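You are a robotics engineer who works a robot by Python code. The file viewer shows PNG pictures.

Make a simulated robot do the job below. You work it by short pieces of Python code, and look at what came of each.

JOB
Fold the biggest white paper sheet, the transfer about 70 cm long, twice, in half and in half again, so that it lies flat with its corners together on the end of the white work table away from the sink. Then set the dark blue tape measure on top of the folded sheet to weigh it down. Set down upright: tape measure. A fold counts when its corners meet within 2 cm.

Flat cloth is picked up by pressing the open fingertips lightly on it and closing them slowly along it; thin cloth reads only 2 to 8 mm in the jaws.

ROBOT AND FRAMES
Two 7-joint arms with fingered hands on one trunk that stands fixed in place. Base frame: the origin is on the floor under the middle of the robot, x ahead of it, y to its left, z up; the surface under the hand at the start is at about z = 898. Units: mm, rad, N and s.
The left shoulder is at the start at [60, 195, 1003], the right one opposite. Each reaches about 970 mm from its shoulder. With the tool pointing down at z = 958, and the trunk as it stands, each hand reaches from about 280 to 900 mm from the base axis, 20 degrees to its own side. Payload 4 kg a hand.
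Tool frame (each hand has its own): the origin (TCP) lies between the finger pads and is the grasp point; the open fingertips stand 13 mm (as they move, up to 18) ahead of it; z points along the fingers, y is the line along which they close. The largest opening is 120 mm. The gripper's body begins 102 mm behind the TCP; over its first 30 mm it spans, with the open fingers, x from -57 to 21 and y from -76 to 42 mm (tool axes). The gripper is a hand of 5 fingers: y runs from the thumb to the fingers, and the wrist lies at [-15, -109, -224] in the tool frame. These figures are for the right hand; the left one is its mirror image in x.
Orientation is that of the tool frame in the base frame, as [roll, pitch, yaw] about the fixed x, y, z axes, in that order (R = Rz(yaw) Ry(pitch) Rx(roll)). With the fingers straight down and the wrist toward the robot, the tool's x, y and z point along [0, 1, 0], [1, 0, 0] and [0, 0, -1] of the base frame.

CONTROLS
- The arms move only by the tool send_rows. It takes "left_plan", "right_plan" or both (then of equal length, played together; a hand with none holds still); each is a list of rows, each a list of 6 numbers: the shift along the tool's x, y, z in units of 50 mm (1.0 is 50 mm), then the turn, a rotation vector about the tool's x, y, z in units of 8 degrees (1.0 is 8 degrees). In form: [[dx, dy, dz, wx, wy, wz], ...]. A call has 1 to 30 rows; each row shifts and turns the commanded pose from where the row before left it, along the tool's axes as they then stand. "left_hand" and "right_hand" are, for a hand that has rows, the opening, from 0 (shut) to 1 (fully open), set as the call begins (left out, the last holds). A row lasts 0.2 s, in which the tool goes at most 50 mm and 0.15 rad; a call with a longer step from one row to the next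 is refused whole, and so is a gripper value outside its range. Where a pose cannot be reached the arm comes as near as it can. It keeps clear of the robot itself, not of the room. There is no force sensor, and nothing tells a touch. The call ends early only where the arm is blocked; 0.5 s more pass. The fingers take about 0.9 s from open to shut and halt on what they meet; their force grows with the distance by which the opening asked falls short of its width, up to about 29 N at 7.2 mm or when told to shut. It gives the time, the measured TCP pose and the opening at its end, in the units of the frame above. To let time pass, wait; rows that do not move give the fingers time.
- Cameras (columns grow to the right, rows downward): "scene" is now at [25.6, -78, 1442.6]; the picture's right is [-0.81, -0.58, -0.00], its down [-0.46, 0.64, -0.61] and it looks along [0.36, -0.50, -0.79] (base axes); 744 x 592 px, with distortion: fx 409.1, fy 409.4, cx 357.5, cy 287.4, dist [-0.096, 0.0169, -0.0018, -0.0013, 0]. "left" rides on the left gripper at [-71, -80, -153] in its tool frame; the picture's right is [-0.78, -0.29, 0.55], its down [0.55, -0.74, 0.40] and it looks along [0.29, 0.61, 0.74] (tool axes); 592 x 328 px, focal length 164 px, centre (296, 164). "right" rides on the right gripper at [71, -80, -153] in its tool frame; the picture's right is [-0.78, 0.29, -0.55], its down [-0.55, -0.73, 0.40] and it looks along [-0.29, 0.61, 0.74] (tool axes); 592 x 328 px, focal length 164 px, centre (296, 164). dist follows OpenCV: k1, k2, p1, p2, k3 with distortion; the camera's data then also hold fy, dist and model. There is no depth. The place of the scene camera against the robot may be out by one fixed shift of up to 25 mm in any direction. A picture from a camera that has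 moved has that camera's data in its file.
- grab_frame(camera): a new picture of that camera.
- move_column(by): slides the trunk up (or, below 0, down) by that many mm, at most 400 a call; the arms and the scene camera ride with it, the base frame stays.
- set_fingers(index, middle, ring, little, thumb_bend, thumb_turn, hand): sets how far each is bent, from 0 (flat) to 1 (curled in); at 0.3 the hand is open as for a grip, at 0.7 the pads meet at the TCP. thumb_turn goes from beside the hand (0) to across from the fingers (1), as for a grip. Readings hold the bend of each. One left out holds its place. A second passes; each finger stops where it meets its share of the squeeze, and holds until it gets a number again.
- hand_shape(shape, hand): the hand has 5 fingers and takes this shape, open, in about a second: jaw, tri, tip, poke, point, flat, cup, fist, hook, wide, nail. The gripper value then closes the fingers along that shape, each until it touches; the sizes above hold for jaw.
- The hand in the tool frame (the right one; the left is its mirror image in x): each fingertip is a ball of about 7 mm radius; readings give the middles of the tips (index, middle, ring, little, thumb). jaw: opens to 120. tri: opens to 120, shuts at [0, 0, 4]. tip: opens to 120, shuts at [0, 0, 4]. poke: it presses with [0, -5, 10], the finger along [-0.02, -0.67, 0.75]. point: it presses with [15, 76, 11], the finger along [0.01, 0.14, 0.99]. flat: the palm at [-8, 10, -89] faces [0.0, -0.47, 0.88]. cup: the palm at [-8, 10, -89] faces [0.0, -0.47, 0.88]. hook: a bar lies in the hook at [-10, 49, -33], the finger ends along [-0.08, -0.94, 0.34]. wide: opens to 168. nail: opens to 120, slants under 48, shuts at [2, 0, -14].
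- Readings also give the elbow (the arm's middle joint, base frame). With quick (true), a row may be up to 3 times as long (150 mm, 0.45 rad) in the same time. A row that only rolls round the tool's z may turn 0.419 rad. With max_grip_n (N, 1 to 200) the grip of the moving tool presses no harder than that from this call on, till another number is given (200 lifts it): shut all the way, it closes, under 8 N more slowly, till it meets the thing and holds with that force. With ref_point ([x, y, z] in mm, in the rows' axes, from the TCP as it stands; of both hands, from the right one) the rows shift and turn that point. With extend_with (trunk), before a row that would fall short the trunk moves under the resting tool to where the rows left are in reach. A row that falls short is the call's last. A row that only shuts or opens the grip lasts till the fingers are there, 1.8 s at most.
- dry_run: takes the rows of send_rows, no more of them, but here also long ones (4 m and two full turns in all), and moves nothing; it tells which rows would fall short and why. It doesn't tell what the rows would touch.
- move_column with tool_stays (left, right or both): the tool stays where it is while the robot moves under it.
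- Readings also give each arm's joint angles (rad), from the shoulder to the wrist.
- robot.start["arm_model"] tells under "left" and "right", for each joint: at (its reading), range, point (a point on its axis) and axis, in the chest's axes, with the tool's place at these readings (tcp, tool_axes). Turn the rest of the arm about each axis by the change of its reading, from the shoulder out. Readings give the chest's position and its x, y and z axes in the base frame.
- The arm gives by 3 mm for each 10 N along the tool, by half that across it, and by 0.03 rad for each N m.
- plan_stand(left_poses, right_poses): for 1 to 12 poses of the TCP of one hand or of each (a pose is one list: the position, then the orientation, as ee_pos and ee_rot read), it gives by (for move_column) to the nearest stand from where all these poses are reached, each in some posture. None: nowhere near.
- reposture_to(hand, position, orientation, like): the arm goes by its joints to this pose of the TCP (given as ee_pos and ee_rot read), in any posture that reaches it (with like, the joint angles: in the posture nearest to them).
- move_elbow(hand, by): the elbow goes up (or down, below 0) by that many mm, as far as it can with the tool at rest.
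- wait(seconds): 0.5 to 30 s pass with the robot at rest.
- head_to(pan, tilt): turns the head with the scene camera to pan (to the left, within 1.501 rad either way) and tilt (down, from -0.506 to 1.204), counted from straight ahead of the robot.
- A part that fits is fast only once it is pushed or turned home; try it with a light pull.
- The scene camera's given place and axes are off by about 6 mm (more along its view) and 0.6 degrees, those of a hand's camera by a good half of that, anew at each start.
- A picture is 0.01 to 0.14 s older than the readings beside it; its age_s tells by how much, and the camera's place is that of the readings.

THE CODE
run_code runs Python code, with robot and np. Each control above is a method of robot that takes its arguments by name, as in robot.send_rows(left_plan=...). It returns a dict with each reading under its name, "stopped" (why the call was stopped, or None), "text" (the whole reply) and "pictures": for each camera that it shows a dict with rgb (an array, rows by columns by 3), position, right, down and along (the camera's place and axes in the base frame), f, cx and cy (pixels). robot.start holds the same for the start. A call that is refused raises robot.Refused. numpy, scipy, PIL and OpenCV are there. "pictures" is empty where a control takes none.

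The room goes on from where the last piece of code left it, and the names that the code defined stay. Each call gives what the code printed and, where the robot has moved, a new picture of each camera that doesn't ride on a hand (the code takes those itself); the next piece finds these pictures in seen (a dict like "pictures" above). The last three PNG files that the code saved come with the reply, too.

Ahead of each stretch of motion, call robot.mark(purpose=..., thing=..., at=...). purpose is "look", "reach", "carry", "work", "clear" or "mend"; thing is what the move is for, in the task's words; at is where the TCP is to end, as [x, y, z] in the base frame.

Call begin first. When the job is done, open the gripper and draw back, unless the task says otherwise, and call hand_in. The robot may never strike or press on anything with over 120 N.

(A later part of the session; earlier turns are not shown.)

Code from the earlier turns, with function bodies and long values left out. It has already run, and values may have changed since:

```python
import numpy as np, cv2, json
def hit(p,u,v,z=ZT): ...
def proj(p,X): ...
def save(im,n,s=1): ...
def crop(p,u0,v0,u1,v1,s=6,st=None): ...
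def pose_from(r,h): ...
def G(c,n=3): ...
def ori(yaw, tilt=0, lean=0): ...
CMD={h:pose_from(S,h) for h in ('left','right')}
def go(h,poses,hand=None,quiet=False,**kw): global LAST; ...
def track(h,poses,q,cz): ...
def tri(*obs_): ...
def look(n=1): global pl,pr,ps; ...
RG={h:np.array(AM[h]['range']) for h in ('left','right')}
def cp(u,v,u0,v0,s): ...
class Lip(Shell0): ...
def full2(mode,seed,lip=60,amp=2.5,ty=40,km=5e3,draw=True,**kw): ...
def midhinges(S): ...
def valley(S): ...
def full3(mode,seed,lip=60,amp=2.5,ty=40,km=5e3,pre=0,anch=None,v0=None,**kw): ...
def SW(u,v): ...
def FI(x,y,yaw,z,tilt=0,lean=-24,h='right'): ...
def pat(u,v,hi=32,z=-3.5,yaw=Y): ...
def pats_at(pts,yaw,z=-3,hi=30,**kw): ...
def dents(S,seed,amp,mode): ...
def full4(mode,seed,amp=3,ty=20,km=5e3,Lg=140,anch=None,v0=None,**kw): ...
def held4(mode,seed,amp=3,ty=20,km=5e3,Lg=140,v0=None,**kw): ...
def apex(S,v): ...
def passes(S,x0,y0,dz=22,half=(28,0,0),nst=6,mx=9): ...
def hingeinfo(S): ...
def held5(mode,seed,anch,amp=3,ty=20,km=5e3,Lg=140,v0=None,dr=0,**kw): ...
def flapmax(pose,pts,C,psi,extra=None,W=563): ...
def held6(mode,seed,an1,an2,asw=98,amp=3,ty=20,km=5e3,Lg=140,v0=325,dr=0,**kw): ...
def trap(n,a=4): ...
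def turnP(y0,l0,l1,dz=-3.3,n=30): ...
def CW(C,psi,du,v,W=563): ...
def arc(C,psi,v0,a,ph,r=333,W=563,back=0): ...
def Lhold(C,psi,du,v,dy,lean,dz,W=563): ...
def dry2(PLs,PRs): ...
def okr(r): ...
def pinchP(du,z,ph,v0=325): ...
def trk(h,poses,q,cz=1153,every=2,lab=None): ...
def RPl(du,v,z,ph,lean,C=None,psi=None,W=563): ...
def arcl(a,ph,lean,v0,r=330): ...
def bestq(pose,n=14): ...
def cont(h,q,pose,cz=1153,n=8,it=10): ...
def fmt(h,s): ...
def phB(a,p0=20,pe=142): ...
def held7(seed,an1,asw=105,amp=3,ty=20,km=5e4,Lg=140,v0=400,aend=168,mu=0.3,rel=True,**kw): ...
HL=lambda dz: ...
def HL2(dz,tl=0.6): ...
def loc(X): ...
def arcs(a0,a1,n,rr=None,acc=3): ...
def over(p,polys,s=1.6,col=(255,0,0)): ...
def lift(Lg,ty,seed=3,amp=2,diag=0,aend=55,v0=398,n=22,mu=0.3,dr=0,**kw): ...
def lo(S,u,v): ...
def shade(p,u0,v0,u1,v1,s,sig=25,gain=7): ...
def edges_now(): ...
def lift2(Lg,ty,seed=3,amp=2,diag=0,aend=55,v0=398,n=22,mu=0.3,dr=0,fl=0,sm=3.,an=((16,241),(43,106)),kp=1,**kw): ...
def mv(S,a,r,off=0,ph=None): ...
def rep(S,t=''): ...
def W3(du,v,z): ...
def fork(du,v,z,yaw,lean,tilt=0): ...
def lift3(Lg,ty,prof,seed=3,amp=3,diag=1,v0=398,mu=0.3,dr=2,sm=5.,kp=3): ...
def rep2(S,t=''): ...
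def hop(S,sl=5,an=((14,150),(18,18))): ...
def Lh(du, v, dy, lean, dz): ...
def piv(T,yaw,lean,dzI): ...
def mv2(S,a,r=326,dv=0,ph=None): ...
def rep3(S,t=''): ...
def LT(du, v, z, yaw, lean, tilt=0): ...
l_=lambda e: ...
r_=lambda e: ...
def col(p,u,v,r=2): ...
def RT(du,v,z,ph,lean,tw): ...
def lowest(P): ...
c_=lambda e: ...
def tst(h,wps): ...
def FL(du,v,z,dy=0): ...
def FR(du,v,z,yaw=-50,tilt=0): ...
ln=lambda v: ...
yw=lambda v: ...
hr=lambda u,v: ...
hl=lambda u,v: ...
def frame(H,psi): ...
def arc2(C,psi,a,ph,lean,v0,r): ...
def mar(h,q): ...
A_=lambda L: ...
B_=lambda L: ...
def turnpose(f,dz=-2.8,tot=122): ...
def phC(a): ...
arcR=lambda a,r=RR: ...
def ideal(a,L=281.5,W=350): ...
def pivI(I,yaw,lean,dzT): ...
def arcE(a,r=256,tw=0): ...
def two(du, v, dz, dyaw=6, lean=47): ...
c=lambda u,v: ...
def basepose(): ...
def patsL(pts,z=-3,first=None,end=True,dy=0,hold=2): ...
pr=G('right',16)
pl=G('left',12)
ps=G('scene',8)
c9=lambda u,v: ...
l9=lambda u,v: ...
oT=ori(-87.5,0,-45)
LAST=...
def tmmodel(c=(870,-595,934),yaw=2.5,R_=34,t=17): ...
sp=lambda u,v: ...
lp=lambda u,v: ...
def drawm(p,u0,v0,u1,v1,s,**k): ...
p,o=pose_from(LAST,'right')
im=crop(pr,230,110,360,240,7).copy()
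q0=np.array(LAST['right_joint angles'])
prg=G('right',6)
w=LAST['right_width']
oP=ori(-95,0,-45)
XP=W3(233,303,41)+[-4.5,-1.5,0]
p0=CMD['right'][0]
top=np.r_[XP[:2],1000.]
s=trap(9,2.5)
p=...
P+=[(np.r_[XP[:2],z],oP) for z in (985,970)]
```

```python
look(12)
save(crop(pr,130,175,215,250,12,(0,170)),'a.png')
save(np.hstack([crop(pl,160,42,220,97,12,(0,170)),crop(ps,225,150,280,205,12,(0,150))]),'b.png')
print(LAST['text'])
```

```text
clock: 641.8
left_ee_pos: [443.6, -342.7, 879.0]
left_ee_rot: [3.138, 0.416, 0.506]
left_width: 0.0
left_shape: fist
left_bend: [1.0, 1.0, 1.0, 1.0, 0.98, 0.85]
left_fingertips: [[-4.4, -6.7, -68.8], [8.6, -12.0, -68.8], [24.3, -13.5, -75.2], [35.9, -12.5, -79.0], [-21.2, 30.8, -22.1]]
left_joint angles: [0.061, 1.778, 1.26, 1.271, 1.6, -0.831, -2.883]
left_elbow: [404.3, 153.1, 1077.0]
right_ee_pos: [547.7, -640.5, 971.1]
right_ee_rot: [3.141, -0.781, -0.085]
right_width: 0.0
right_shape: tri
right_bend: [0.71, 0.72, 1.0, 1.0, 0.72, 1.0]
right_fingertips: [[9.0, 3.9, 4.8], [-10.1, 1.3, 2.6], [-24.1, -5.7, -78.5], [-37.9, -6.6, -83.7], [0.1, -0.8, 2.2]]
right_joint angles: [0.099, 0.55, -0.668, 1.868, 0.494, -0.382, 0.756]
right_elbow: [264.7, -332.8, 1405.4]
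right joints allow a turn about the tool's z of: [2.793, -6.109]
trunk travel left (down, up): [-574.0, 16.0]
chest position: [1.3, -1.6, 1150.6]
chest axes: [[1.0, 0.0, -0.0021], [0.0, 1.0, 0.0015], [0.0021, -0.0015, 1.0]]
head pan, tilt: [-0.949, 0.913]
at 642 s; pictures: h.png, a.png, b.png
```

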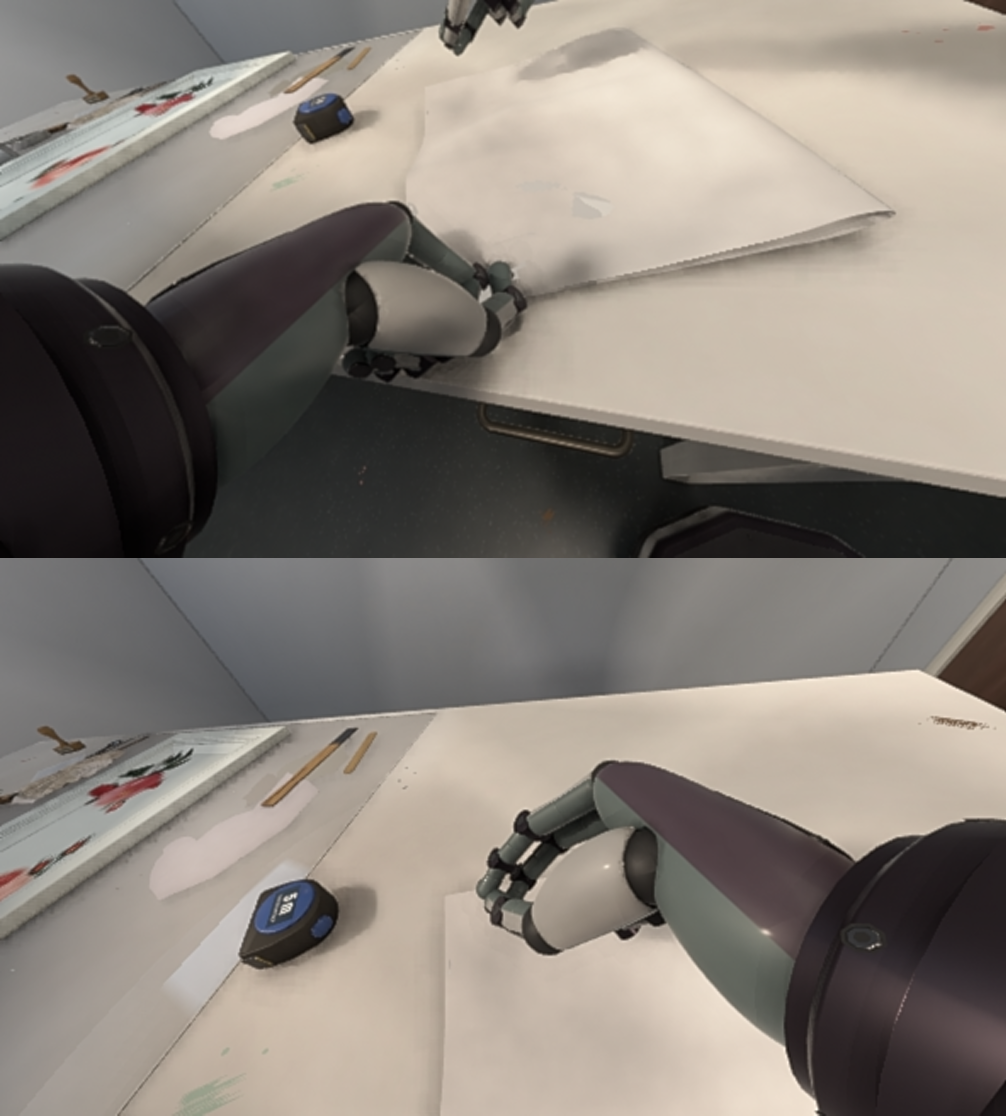

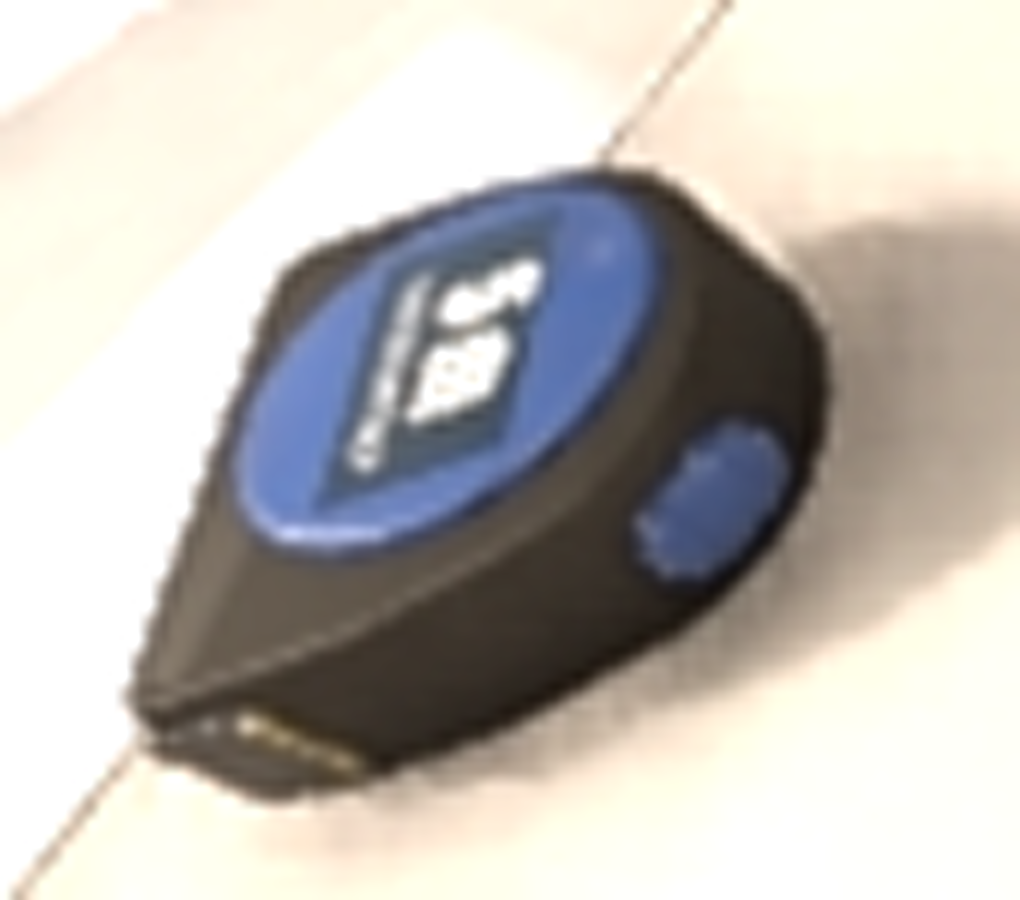

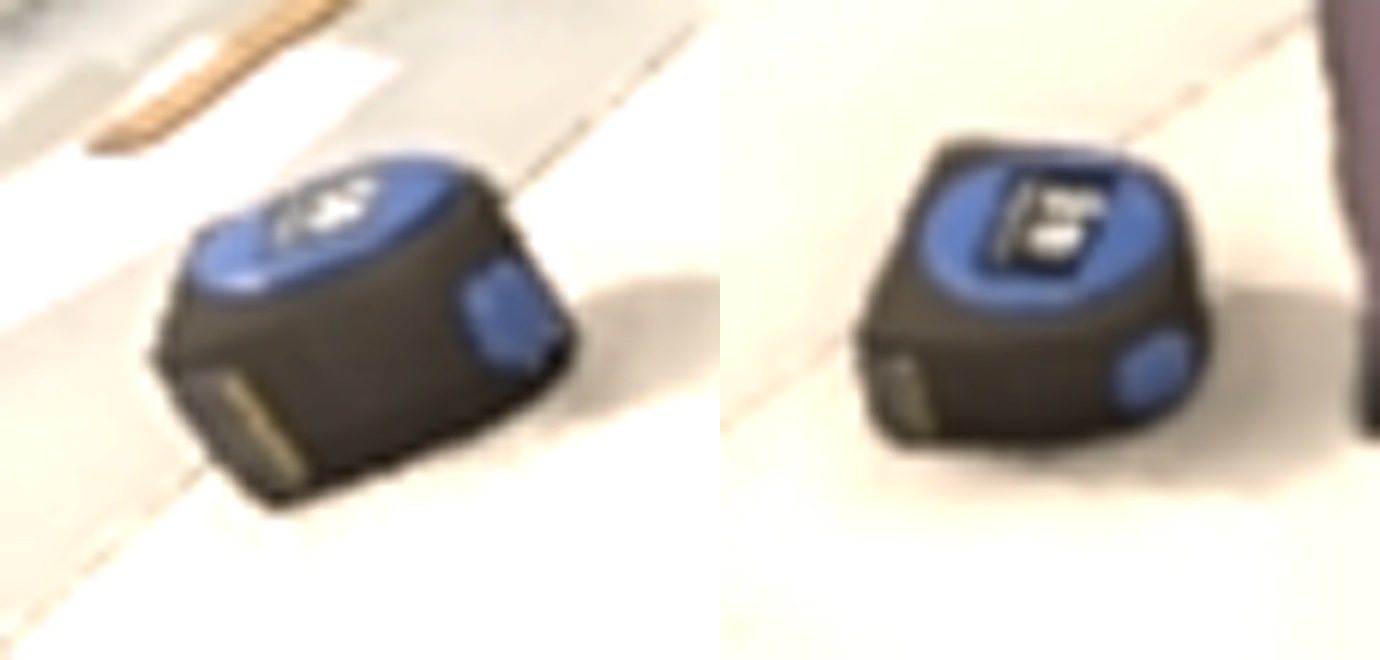

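```python
r12=lambda u,v: cp(u,v,130,175,12); l12=lambda u,v: cp(u,v,160,42,12); s12=lambda u,v: cp(u-720,v,225,150,12)
F_={'label':((440,350),(318,215),(1045,228)),'button':((712,500),(505,315),(1152,370)),'yTop':((240,722),(225,378),(905,358)),'yBot':((360,770),(305,478),(932,425)),'FBtop':((132,695),(155,355),(858,335))}
for k,(a,b,c) in F_.items():
    print(k,tri((pr,r12(*a)),(pl,l12(*b)),(ps,s12(*c))),tri((pr,r12(*a)),(ps,s12(*c)))[0])
print('BBtop',tri((pr,r12(285,275)),(ps,s12(945,143))))
for z in (930,935):
    print(z,'label corners',[hit(pr,*r12(*a),z).round(0)[:2].tolist() for a in [(310,512),(390,262),(560,205),(497,445)]])
# rectified top view at the upper face
def rect(p,z,x0,x1,y0,y1,s=8,st=(0,170)):
    xs=np.arange(x0,x1,1/s); ys=np.arange(y1,y0,-1/s); X,Y=np.meshgrid(xs,ys)
    uv=proj(p,np.c_[X.ravel(),Y.ravel(),np.full(X.size,z)]).reshape(X.shape+(2,)).astype(np.float32)
    im=cv2.remap(p['rgb'],uv[...,0],uv[...,1],cv2.INTER_CUBIC)
    im=np.clip((im.astype(float)-st[0])*255/(st[1]-st[0]),0,255).astype(np.uint8).copy()
    for x in range(int(np.ceil(x0/20)*20),int(x1),20): cv2.line(im,(int((x-x0)*s),0),(int((x-x0)*s),im.shape[0]),(0,200,0),1); cv2.putText(im,str(x),(int((x-x0)*s)+2,12),0,0.45,(200,0,0),1)
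    for y in range(int(np.ceil(y0/20)*20),int(y1),20): cv2.line(im,(0,int((y1-y)*s)),(im.shape[1],int((y1-y)*s)),(0,200,0),1); cv2.putText(im,str(y),(2,int((y1-y)*s)-2),0,0.45,(200,0,0),1)
    return im
save(np.hstack([rect(pr,931,700,830,-690,-560,5),rect(ps,931,700,830,-690,-560,5)]),'a.png')
```

```text
label (array([ 760.2, -629.7,  931.9]), [[-1.0, 0.1], [1.4, 0.2], [-0.6, -0.2]]) [ 758.5 -630.1  932. ]
button (array([ 725.3, -622.7,  913.4]), [[-1.4, -0.1], [1.4, 0.1], [-0.5, 0.1]]) [ 723.1 -622.9  913.9]
yTop (array([ 759.4, -585.6,  923.3]), [[-1.3, -0.6], [1.0, -0.1], [-0.4, 0.5]]) [ 756.4 -585.4  925. ]
yBot (array([ 758.7, -586.6,  904.7]), [[-0.6, -0.7], [0.8, -0.5], [-0.7, 0.7]]) [ 752.8 -585.3  909.3]
FBtop (array([ 770. , -584.1,  928.1]), [[-1.3, 0.4], [1.1, 0.4], [-0.2, -0.3]]) [ 771.1 -585.2  926.1]
BBtop (array([ 797.8, -638.7,  930.7]), [[-0.6, -0.6], [0.1, 0.5]])
930 label corners [[761.0, -608.0], [781.0, -642.0], [760.0, -654.0], [741.0, -620.0]]
935 label corners [[755.0, -607.0], [774.0, -640.0], [754.0, -651.0], [735.0, -618.0]]
at 642 s; pictures: a.png
```

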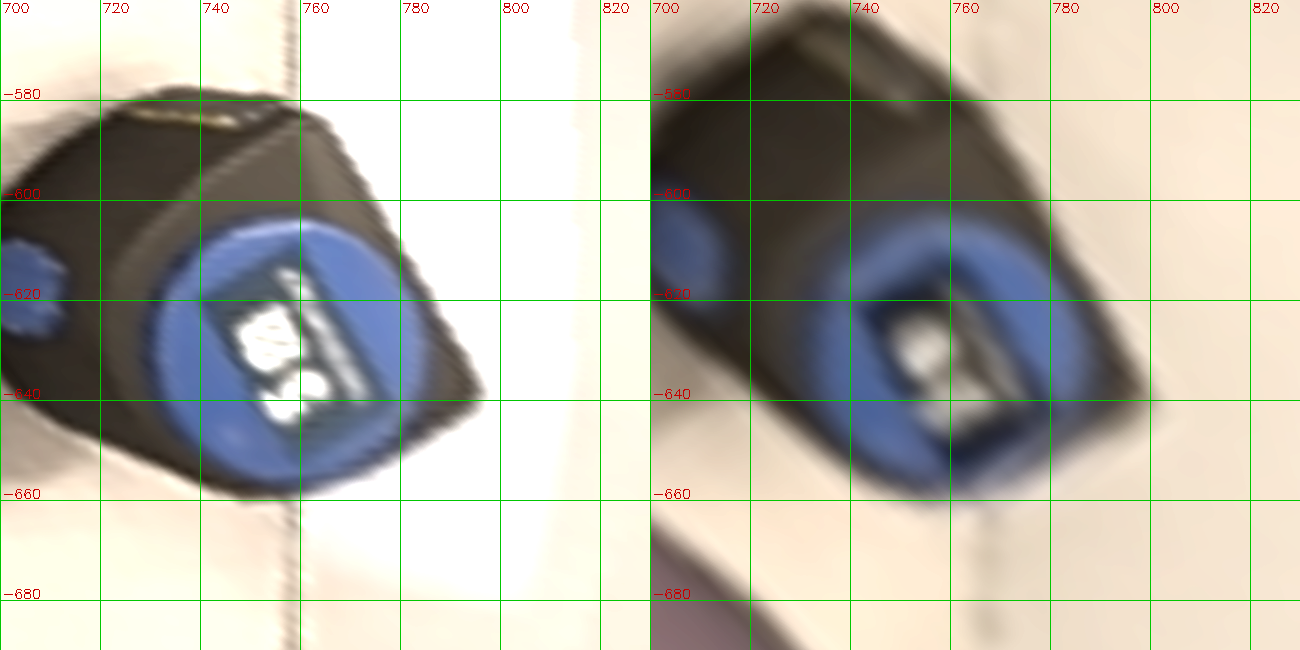

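```python
oG=ori(-60.5,0,-45); TG=np.array([755.5,-626,921.])
preG=(TG-oG[:,2]*45+[0,0,22],oG)
q0=np.array(LAST['right_joint angles'])
qg,e,_=cont('right',q0,(TG,oG),n=10); print(qg.round(2),e)
for yaw in (-30,-45,-60,-75):
    oE=ori(yaw,0,45); XE=W3(241,300,32)
    mid=(np.array([690,-632,952.]),ori((yaw-60)/2,0,45))
    q1,e1,_=cont('right',qg,mid,n=14); q2,e2,pts=cont('right',q1,(XE,oE),n=8)
    m=np.minimum(q2-RG['right'][:,0],RG['right'][:,1]-q2)
    print(yaw,q1.round(2),round(float(e1),1),q2.round(2),round(float(e2),1),m.min().round(2))
    print('   ',tst('right',[preG,(TG,oG),(TG+[0,0,20],oG),mid,(XE+[0,0,40],oE),(XE,oE)])[:300])
```

```text
[ 0.74  0.94  0.24  1.13 -0.47 -0.01  0.91] 2.2737367544323206e-13
-30 [ 0.16  1.26 -0.57  0.74 -0.91  0.95  0.75] 0.0 [-0.34  1.53 -1.55  1.8  -1.09 -0.27  1.48] 0.0 0.53
    every row is in reach
-45 [ 0.35  1.55  0.23  0.07 -1.55  1.32  0.56] 17.1 [ 0.2   2.06 -0.04  0.03 -1.63  1.53 -0.31] 480.1 0.0
    right hand would fall short: row 4 (row 4: the arm is stretched; short by 5.0 mm and 0.14 rad; another posture of the arm reaches the last pose; with extend_with the robot looks for a place from which the rows are in reach)
-60 [ 0.35  1.54  0.23  0.08 -1.56  1.42  0.63] 40.4 [ 0.09  2.06  0.24  0.03 -1.43  1.48 -0.46] 596.7 0.0
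    right hand would fall short: row 4 (row 4: the arm is stretched; short by 14.0 mm and 0.367 rad; another posture of the arm reaches the last pose; with extend_with the robot looks for a place from which the rows are in reach)
-75 [ 0.39  1.4   0.25  0.36 -1.57  1.53  0.84] 54.1 [ 0.25  2.06  0.26  0.03 -1.52  1.6   0.08] 467.8 0.0
    right hand would fall short: row 4, 5 (row 4: the arm is stretched; short by 24.0 mm and 0.576 rad; another posture of the arm reaches the last pose; with extend_with the robot looks for a place from which the rows are in reach)
at 642 s; pictures: scene
```

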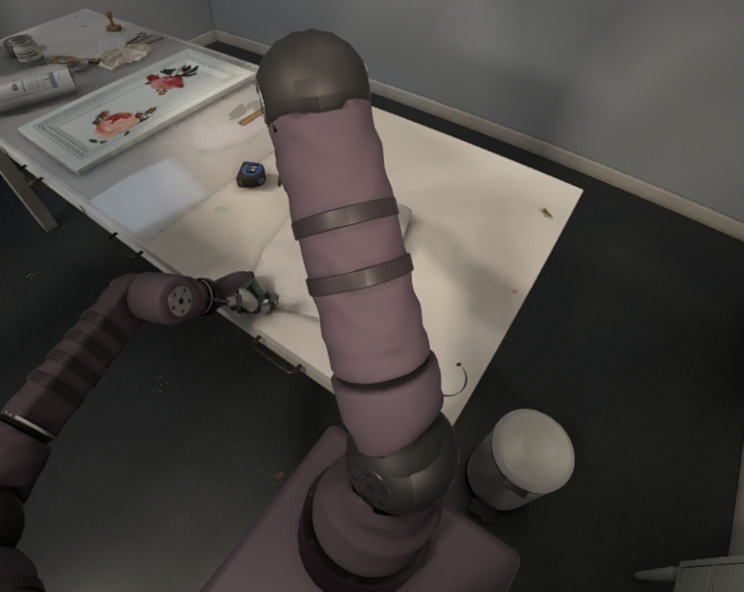

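```python
def carry(yawE=-32,XE=None,n=18):
    XE=W3(241,300,32) if XE is None else XE
    P=[(TG+[0,0,5],oG),(TG+[0,0,14],oG),(TG+[-2,0,24],ori(-60.5,0,-42))]
    a=P[-1][0]; b=XE+[0,0,42]
    for f in trap(n,3):
        p=a+(b-a)*f; p[2]=a[2]+(b[2]-a[2])*min(1,f/0.6)
        P.append((p,ori(-60.5+(yawE+60.5)*f,0,-42+87*f)))
    P+=[(XE+[0,0,z],P[-1][1]) for z in (30,16,6,0)]
    return P
for yawE in (-25,-32,-40,-50):
    P=carry(yawE); T=track('right',P,qg,1152)
    Q=np.array([t[0] for t in T]); 
    print(yawE,len(T),len(P),'emax',max(t[1] for t in T).round(1),'min q4',Q[:,3].min().round(2),'maxdq',np.abs(np.diff(Q,axis=0)).max().round(2),Q[-1].round(2))
    print('   ',tst('right',[preG,(TG,oG)]+P)[:300])
print(np.array(T[-1][2]).round(0))
```

```text
-25 25 25 emax 0.0 min q4 1.14 maxdq 0.38 [-0.35  1.55 -1.54  1.83 -0.83 -0.33  1.19]
    every row is in reach
-32 25 25 emax 0.0 min q4 1.14 maxdq 0.17 [-0.34  1.44 -1.48  1.79 -1.18 -0.17  1.5 ]
    every row is in reach
-40 25 25 emax 0.0 min q4 1.14 maxdq 0.09 [-0.22  1.08 -1.07  1.69 -1.26  0.34  1.35]
    every row is in reach
-50 25 25 emax 0.0 min q4 1.14 maxdq 0.09 [-0.11  1.05 -0.89  1.53 -1.03  0.61  1.18]
    every row is in reach
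[[  60. -138.  996.]
 [  60. -194. 1153.]
 [ 151. -202. 1205.]
 [ 379. -241. 1299.]
 [ 460. -300. 1235.]
 [ 601. -455. 1100.]
 [ 598. -512. 1060.]]
at 642 s; pictures: scene
```

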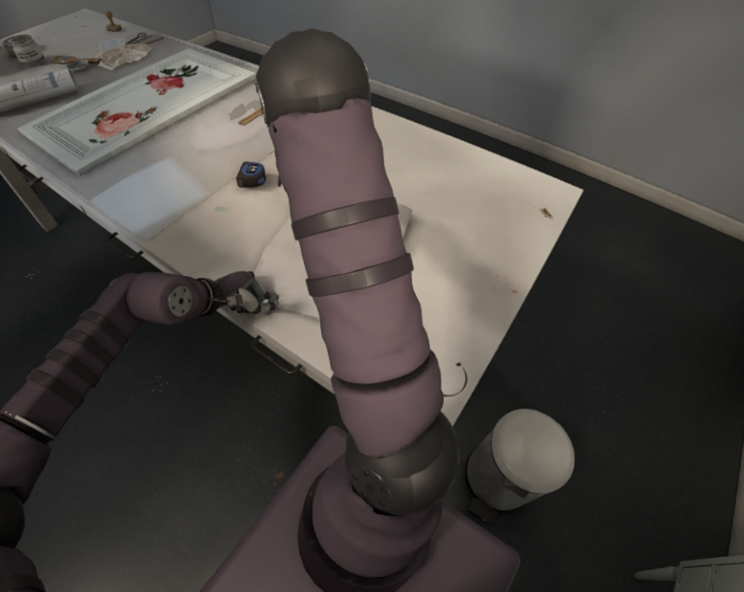

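```python
robot.mark(purpose='mend',thing='dark blue tape measure: pick it up again after it slipped',at=[float(x) for x in TG])
p0,o0=CMD['right']; P=[]
for f in trap(7,2.5):
    p=p0+(preG[0]-p0)*f; p[2]+=18*np.sin(np.pi*f); P.append((p,ori(-95+34.5*f,0,-45)))
print(tst('right',P))
go('right',P,hand=0.85,max_grip_n=200)
look(8)
save(np.hstack([rect(pr,931,700,830,-690,-560,5),crop(pr,220,130,350,260,5)]),'a.png')
```

```text
every row is in reach
right t 643.8 pos [727.8, -642.7, 974.8] cmd [ 727.8 -641.7  974.8] rot err [-0.15 -0.31  0.24] w 102.2 stopped None
  bend [0.36, 0.36, 0.95, 0.96, 0.36, 0.98] q [0.805, 0.787, 0.304, 1.222, -0.344, 0.058, 0.768] elbow [258.6, -450.8, 1297.6] chest z 1150.6
  tips [[(764.6), (-688.5), (977.2)], [(754.1), (-695.0), (964.1)], [(667.8), (-664.9), (1003.7)], [(654.5), (-670.4), (1000.5)], [(701.3), (-589.8), (972.1)]]
at 644 s; pictures: scene, h.png, a.png
```

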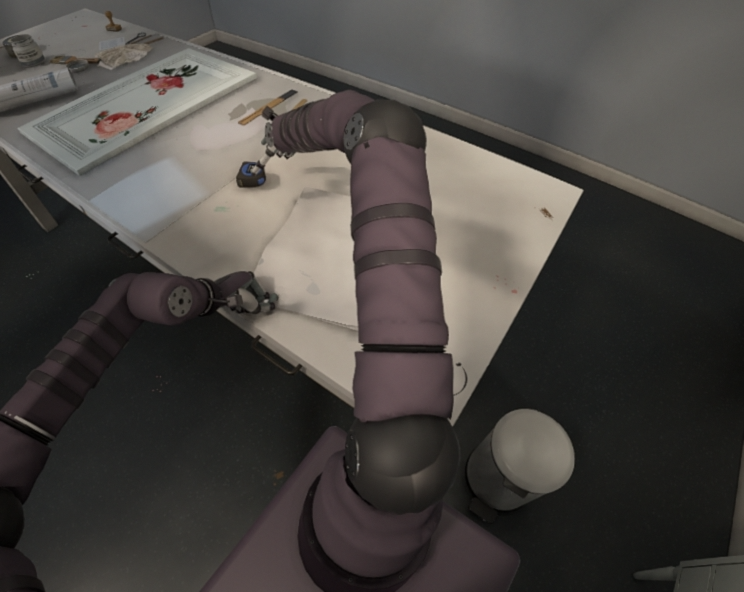

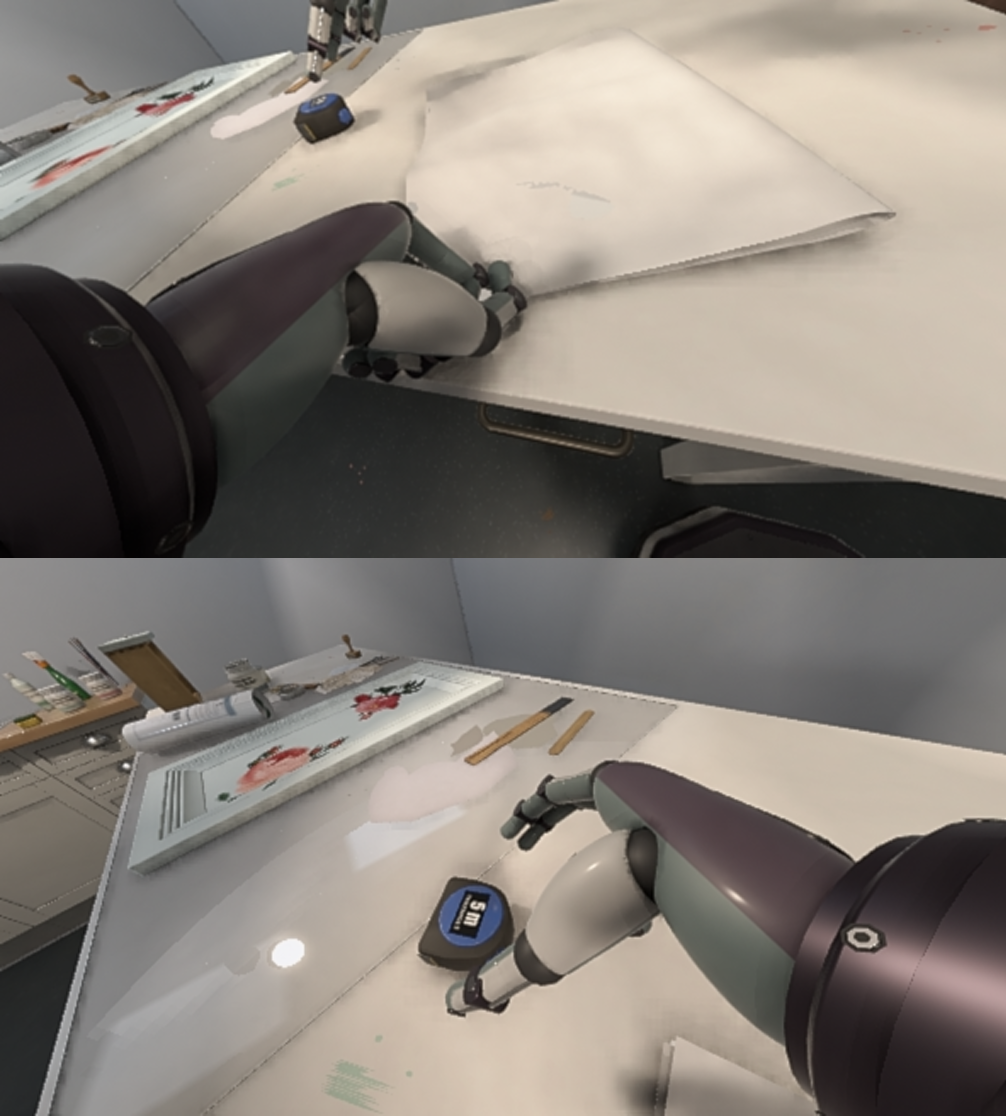

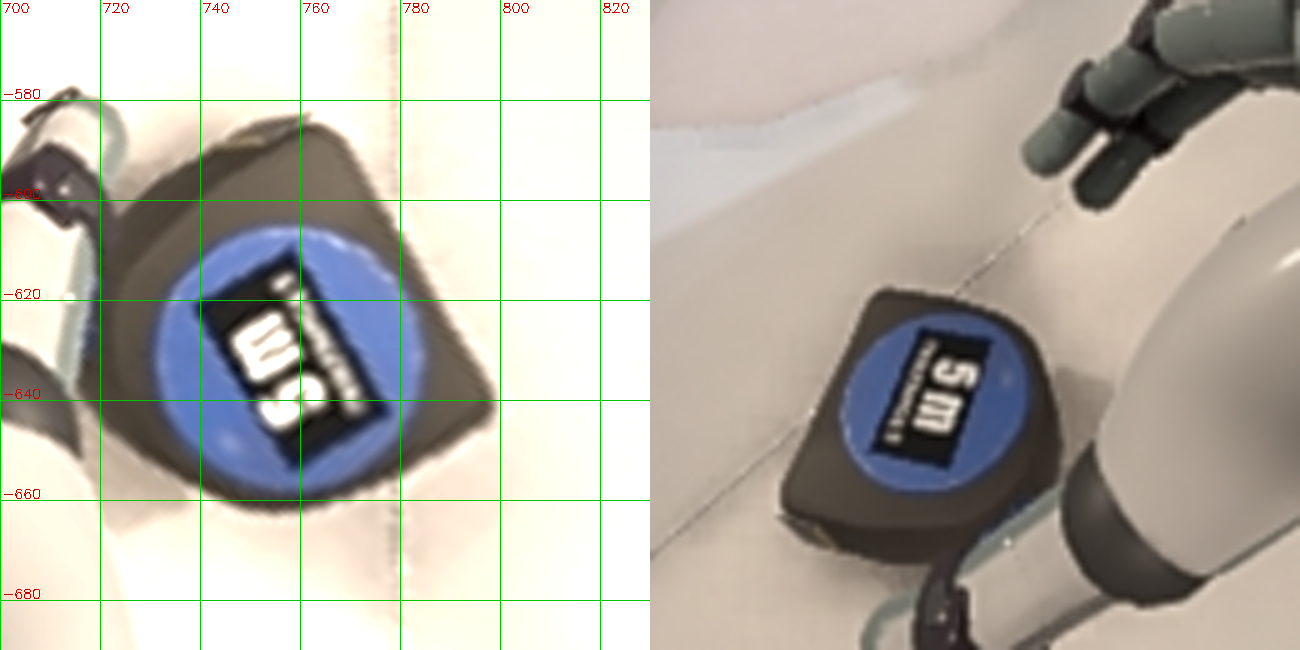

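```python
pr=G('right',16)
save(crop(pr,370,268,480,328,10,(110,215)),'a.png')
save(crop(pl,235,30,315,90,12,(140,220)),'b.png')
save(crop(ps,270,170,350,230,12,(120,215)),'c.png')
print(pr['position'])
```

```text
[ 637.2881 -601.218  1131.7953]
at 644 s; pictures: a.png, b.png, c.png
```

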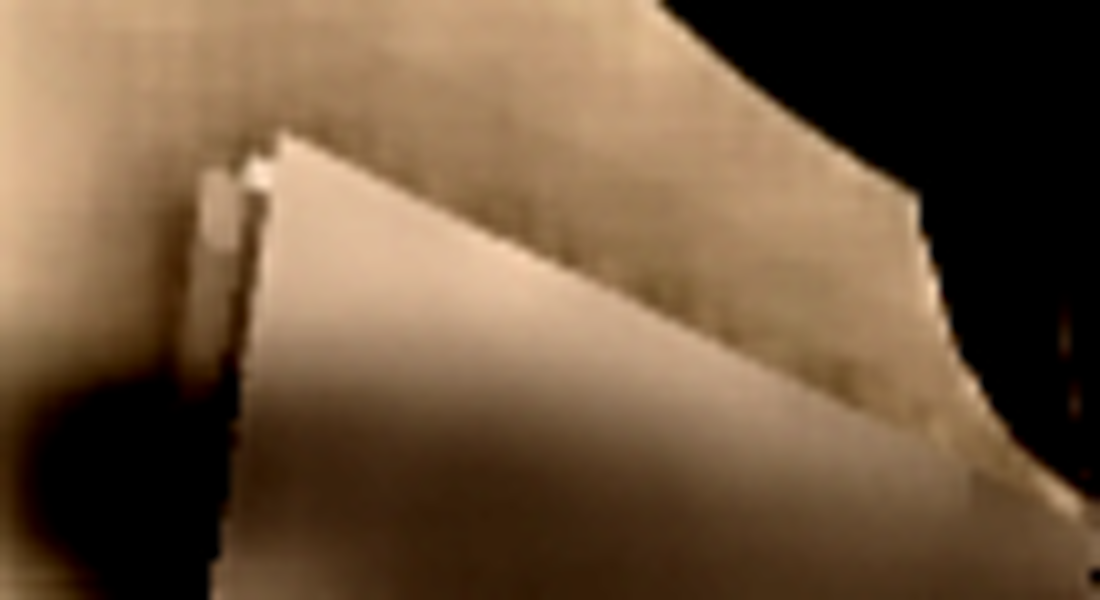

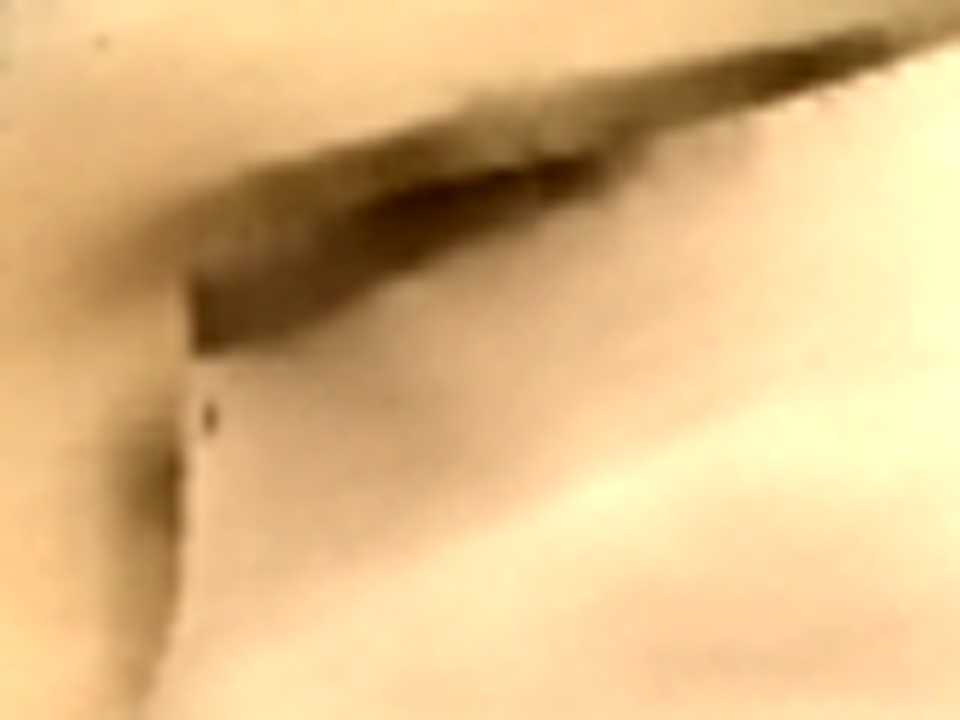

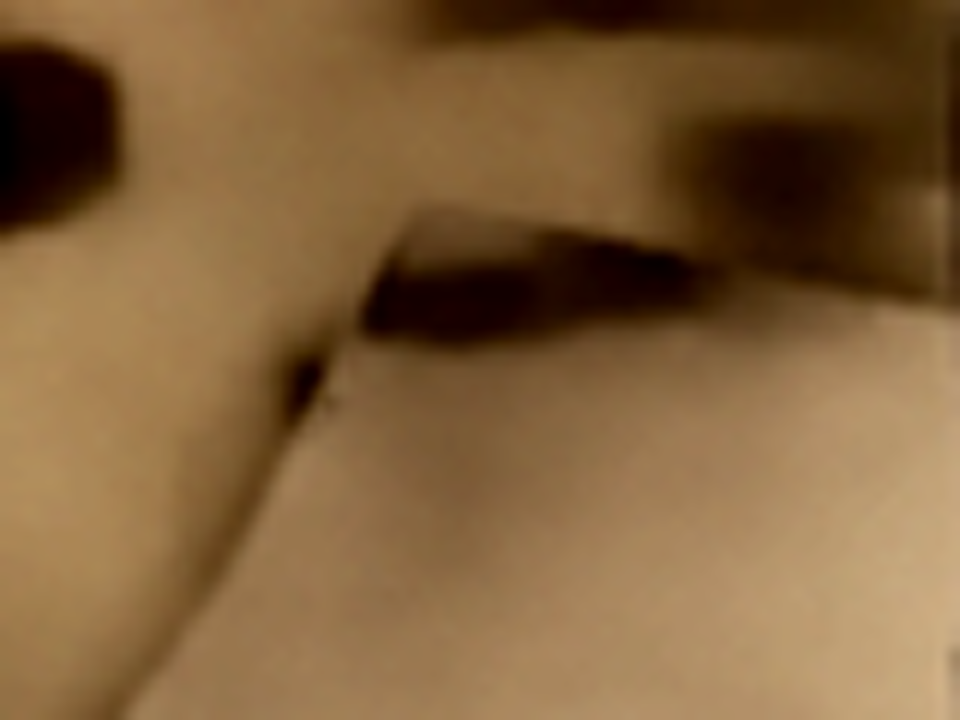

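```python
a10=lambda u,v: cp(u,v,370,268,10)
print('low',loc(hit(pr,*a10(205,168),900)).round(0),'mid',[loc(hit(pr,*a10(250,155),z)).round(0) for z in (902,910)])
X,e=tri((pr,a10(283,128)),(ps,cp(420,203,270,170,12))); print('top',loc(X).round(0),e)
oG=ori(-59,0,-45)
av=np.array([np.cos(np.radians(-59)),np.sin(np.radians(-59)),0]); uv_=np.array([av[1],-av[0],0])
pad=np.array([758.3,-631.5,916.5])-2.5*av-3*uv_
TG=pad-oG@np.array([1,0,4])+[0,0.7,0]; print(uv_,TG)
robot.mark(purpose='mend',thing='dark blue tape measure: pick it up again after it slipped',at=[float(x) for x in TG])
p0=CMD['right'][0]
P=[(p0+(TG-p0)*f,oG) for f in (0.2,0.5,0.78,0.95,1.0)]
go('right',P)
look(4)
p,o=pose_from(LAST,'right')
im=crop(pr,230,110,360,240,7).copy()
for y in (-45,-32,0,32,45):
    uv=(proj(pr,p+o@np.array([1,y,4]))[0]-[230,110]+0.5)*7
    cv2.circle(im,tuple(int(a) for a in uv),4,(0,255,0) if abs(y)!=32 else (255,0,0),-1)
save(im,'c.png')
```

```text
low [283. 346.   1.] mid [array([279., 349.,   3.]), array([281., 347.,  11.])]
top [281. 348.  21.] [[-1.0, 0.3], [0.4, -0.2]]
[-0.8572 -0.515   0.    ] [ 756.5534 -628.9329  918.6213]
right t 645.4 pos [759.5, -631.3, 917.7] cmd [ 756.6 -628.9  918.6] rot err [ 0.08 -0.14  0.25] w 102.2 stopped None
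  bend [0.36, 0.36, 0.95, 0.96, 0.36, 0.98] q [0.782, 0.953, 0.321, 1.08, -0.377, 0.049, 0.744] elbow [288.1, -452.5, 1243.1] chest z 1151.5
  tips [[(797.6), (-676.0), (920.0)], [(787.3), (-682.8), (906.9)], [(700.1), (-655.3), (946.5)], [(687.0), (-661.2), (943.2)], [(731.5), (-579.2), (915.2)]]
at 645 s; pictures: scene, h.png, c.png
```

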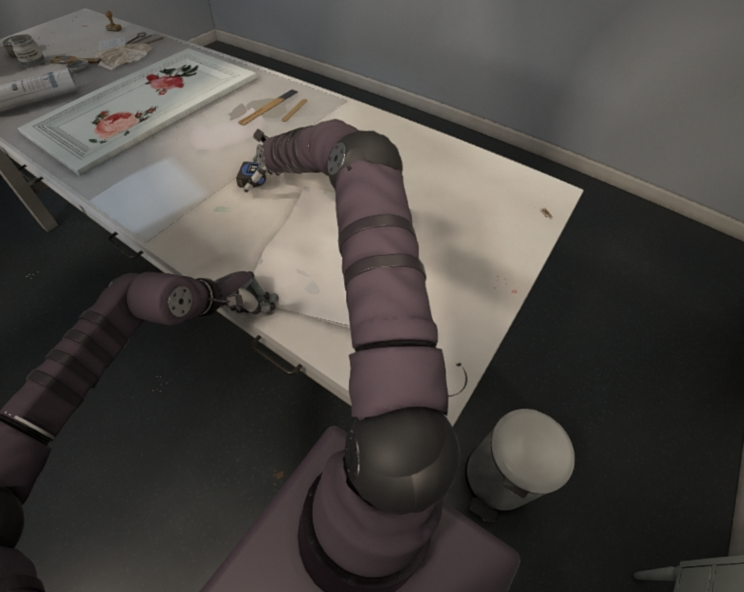

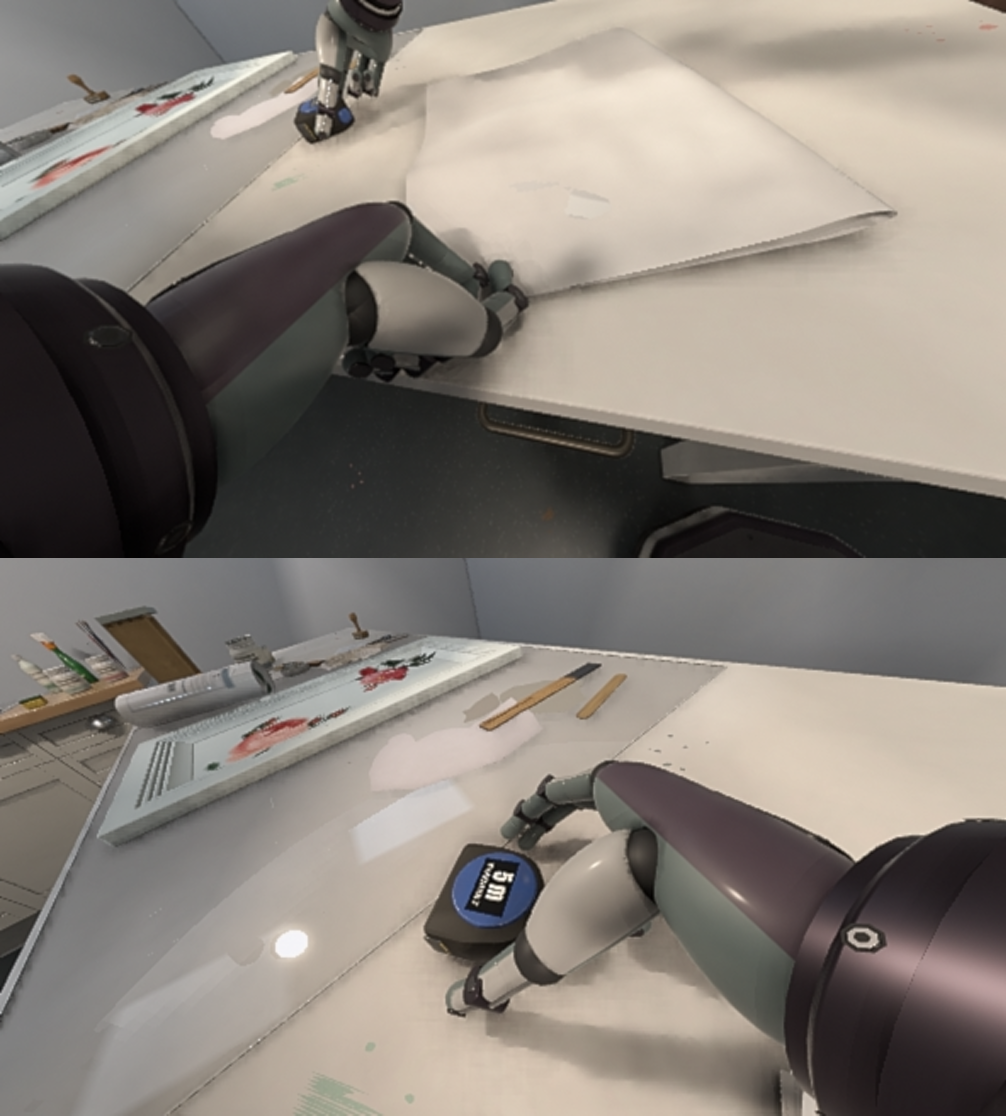

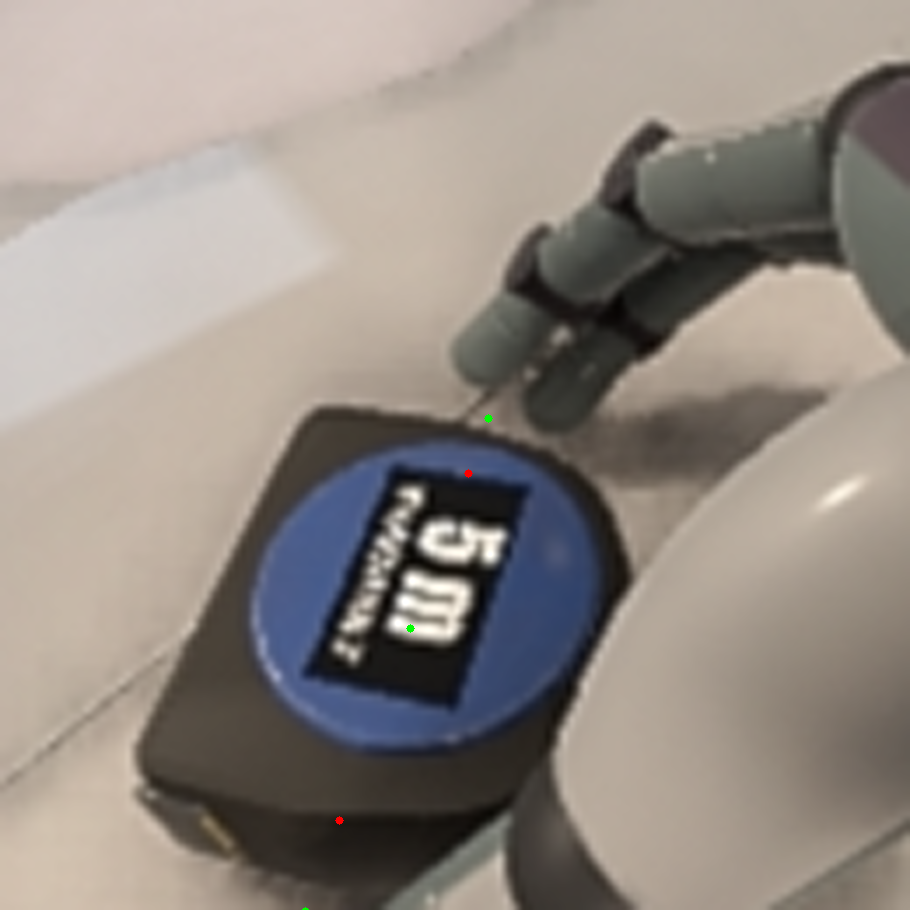

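```python
go('right',[CMD['right']],hand=0.0)
prg=G('right',6); pg,og=pose_from(LAST,'right'); w0=LAST['right_width']
if 52<w0<75:
    XE=W3(241,300,32)
    robot.mark(purpose='carry',thing='dark blue tape measure',at=[float(x) for x in XE])
    go('right',[(TG+[0,0,5],oG),(TG+[0,0,14],oG),(TG+[-3,0,22],ori(-59,0,-42)),(TG+[-10,0,26],ori(-58.5,0,-37))])
look(6)
save(np.hstack([crop(prg,230,110,360,260,5),crop(pr,230,110,360,260,5)]),'c.png')
```

```text
right t 647.6 pos [759.4, -631.0, 917.7] cmd [ 756.6 -628.9  918.6] rot err [ 0.08 -0.14  0.25] w 61.8 stopped None
  bend [0.48, 0.5, 0.99, 1.0, 0.5, 1.0] q [0.782, 0.953, 0.321, 1.08, -0.377, 0.049, 0.744] elbow [288.1, -452.5, 1243.1] chest z 1151.5
  tips [[(788.2), (-659.7), (919.0)], [(776.0), (-665.5), (908.2)], [(696.0), (-658.3), (951.9)], [(683.2), (-665.3), (946.9)], [(741.4), (-596.3), (915.4)]]
right t 649.0 pos [747.7, -630.1, 944.5] cmd [ 746.6 -628.9  944.6] rot err [0.21 0.07 0.45] w 60.9 stopped None
  bend [0.48, 0.5, 1.0, 1.0, 0.51, 1.0] q [0.641, 0.871, 0.117, 1.105, -0.361, 0.141, 0.803] elbow [296.6, -424.3, 1278.2] chest z 1151.5
  tips [[(776.8), (-658.5), (944.3)], [(762.8), (-665.7), (934.7)], [(687.8), (-658.5), (992.1)], [(674.8), (-665.5), (989.0)], [(729.2), (-595.7), (942.1)]]
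at 649 s; pictures: scene, h.png, c.png
```

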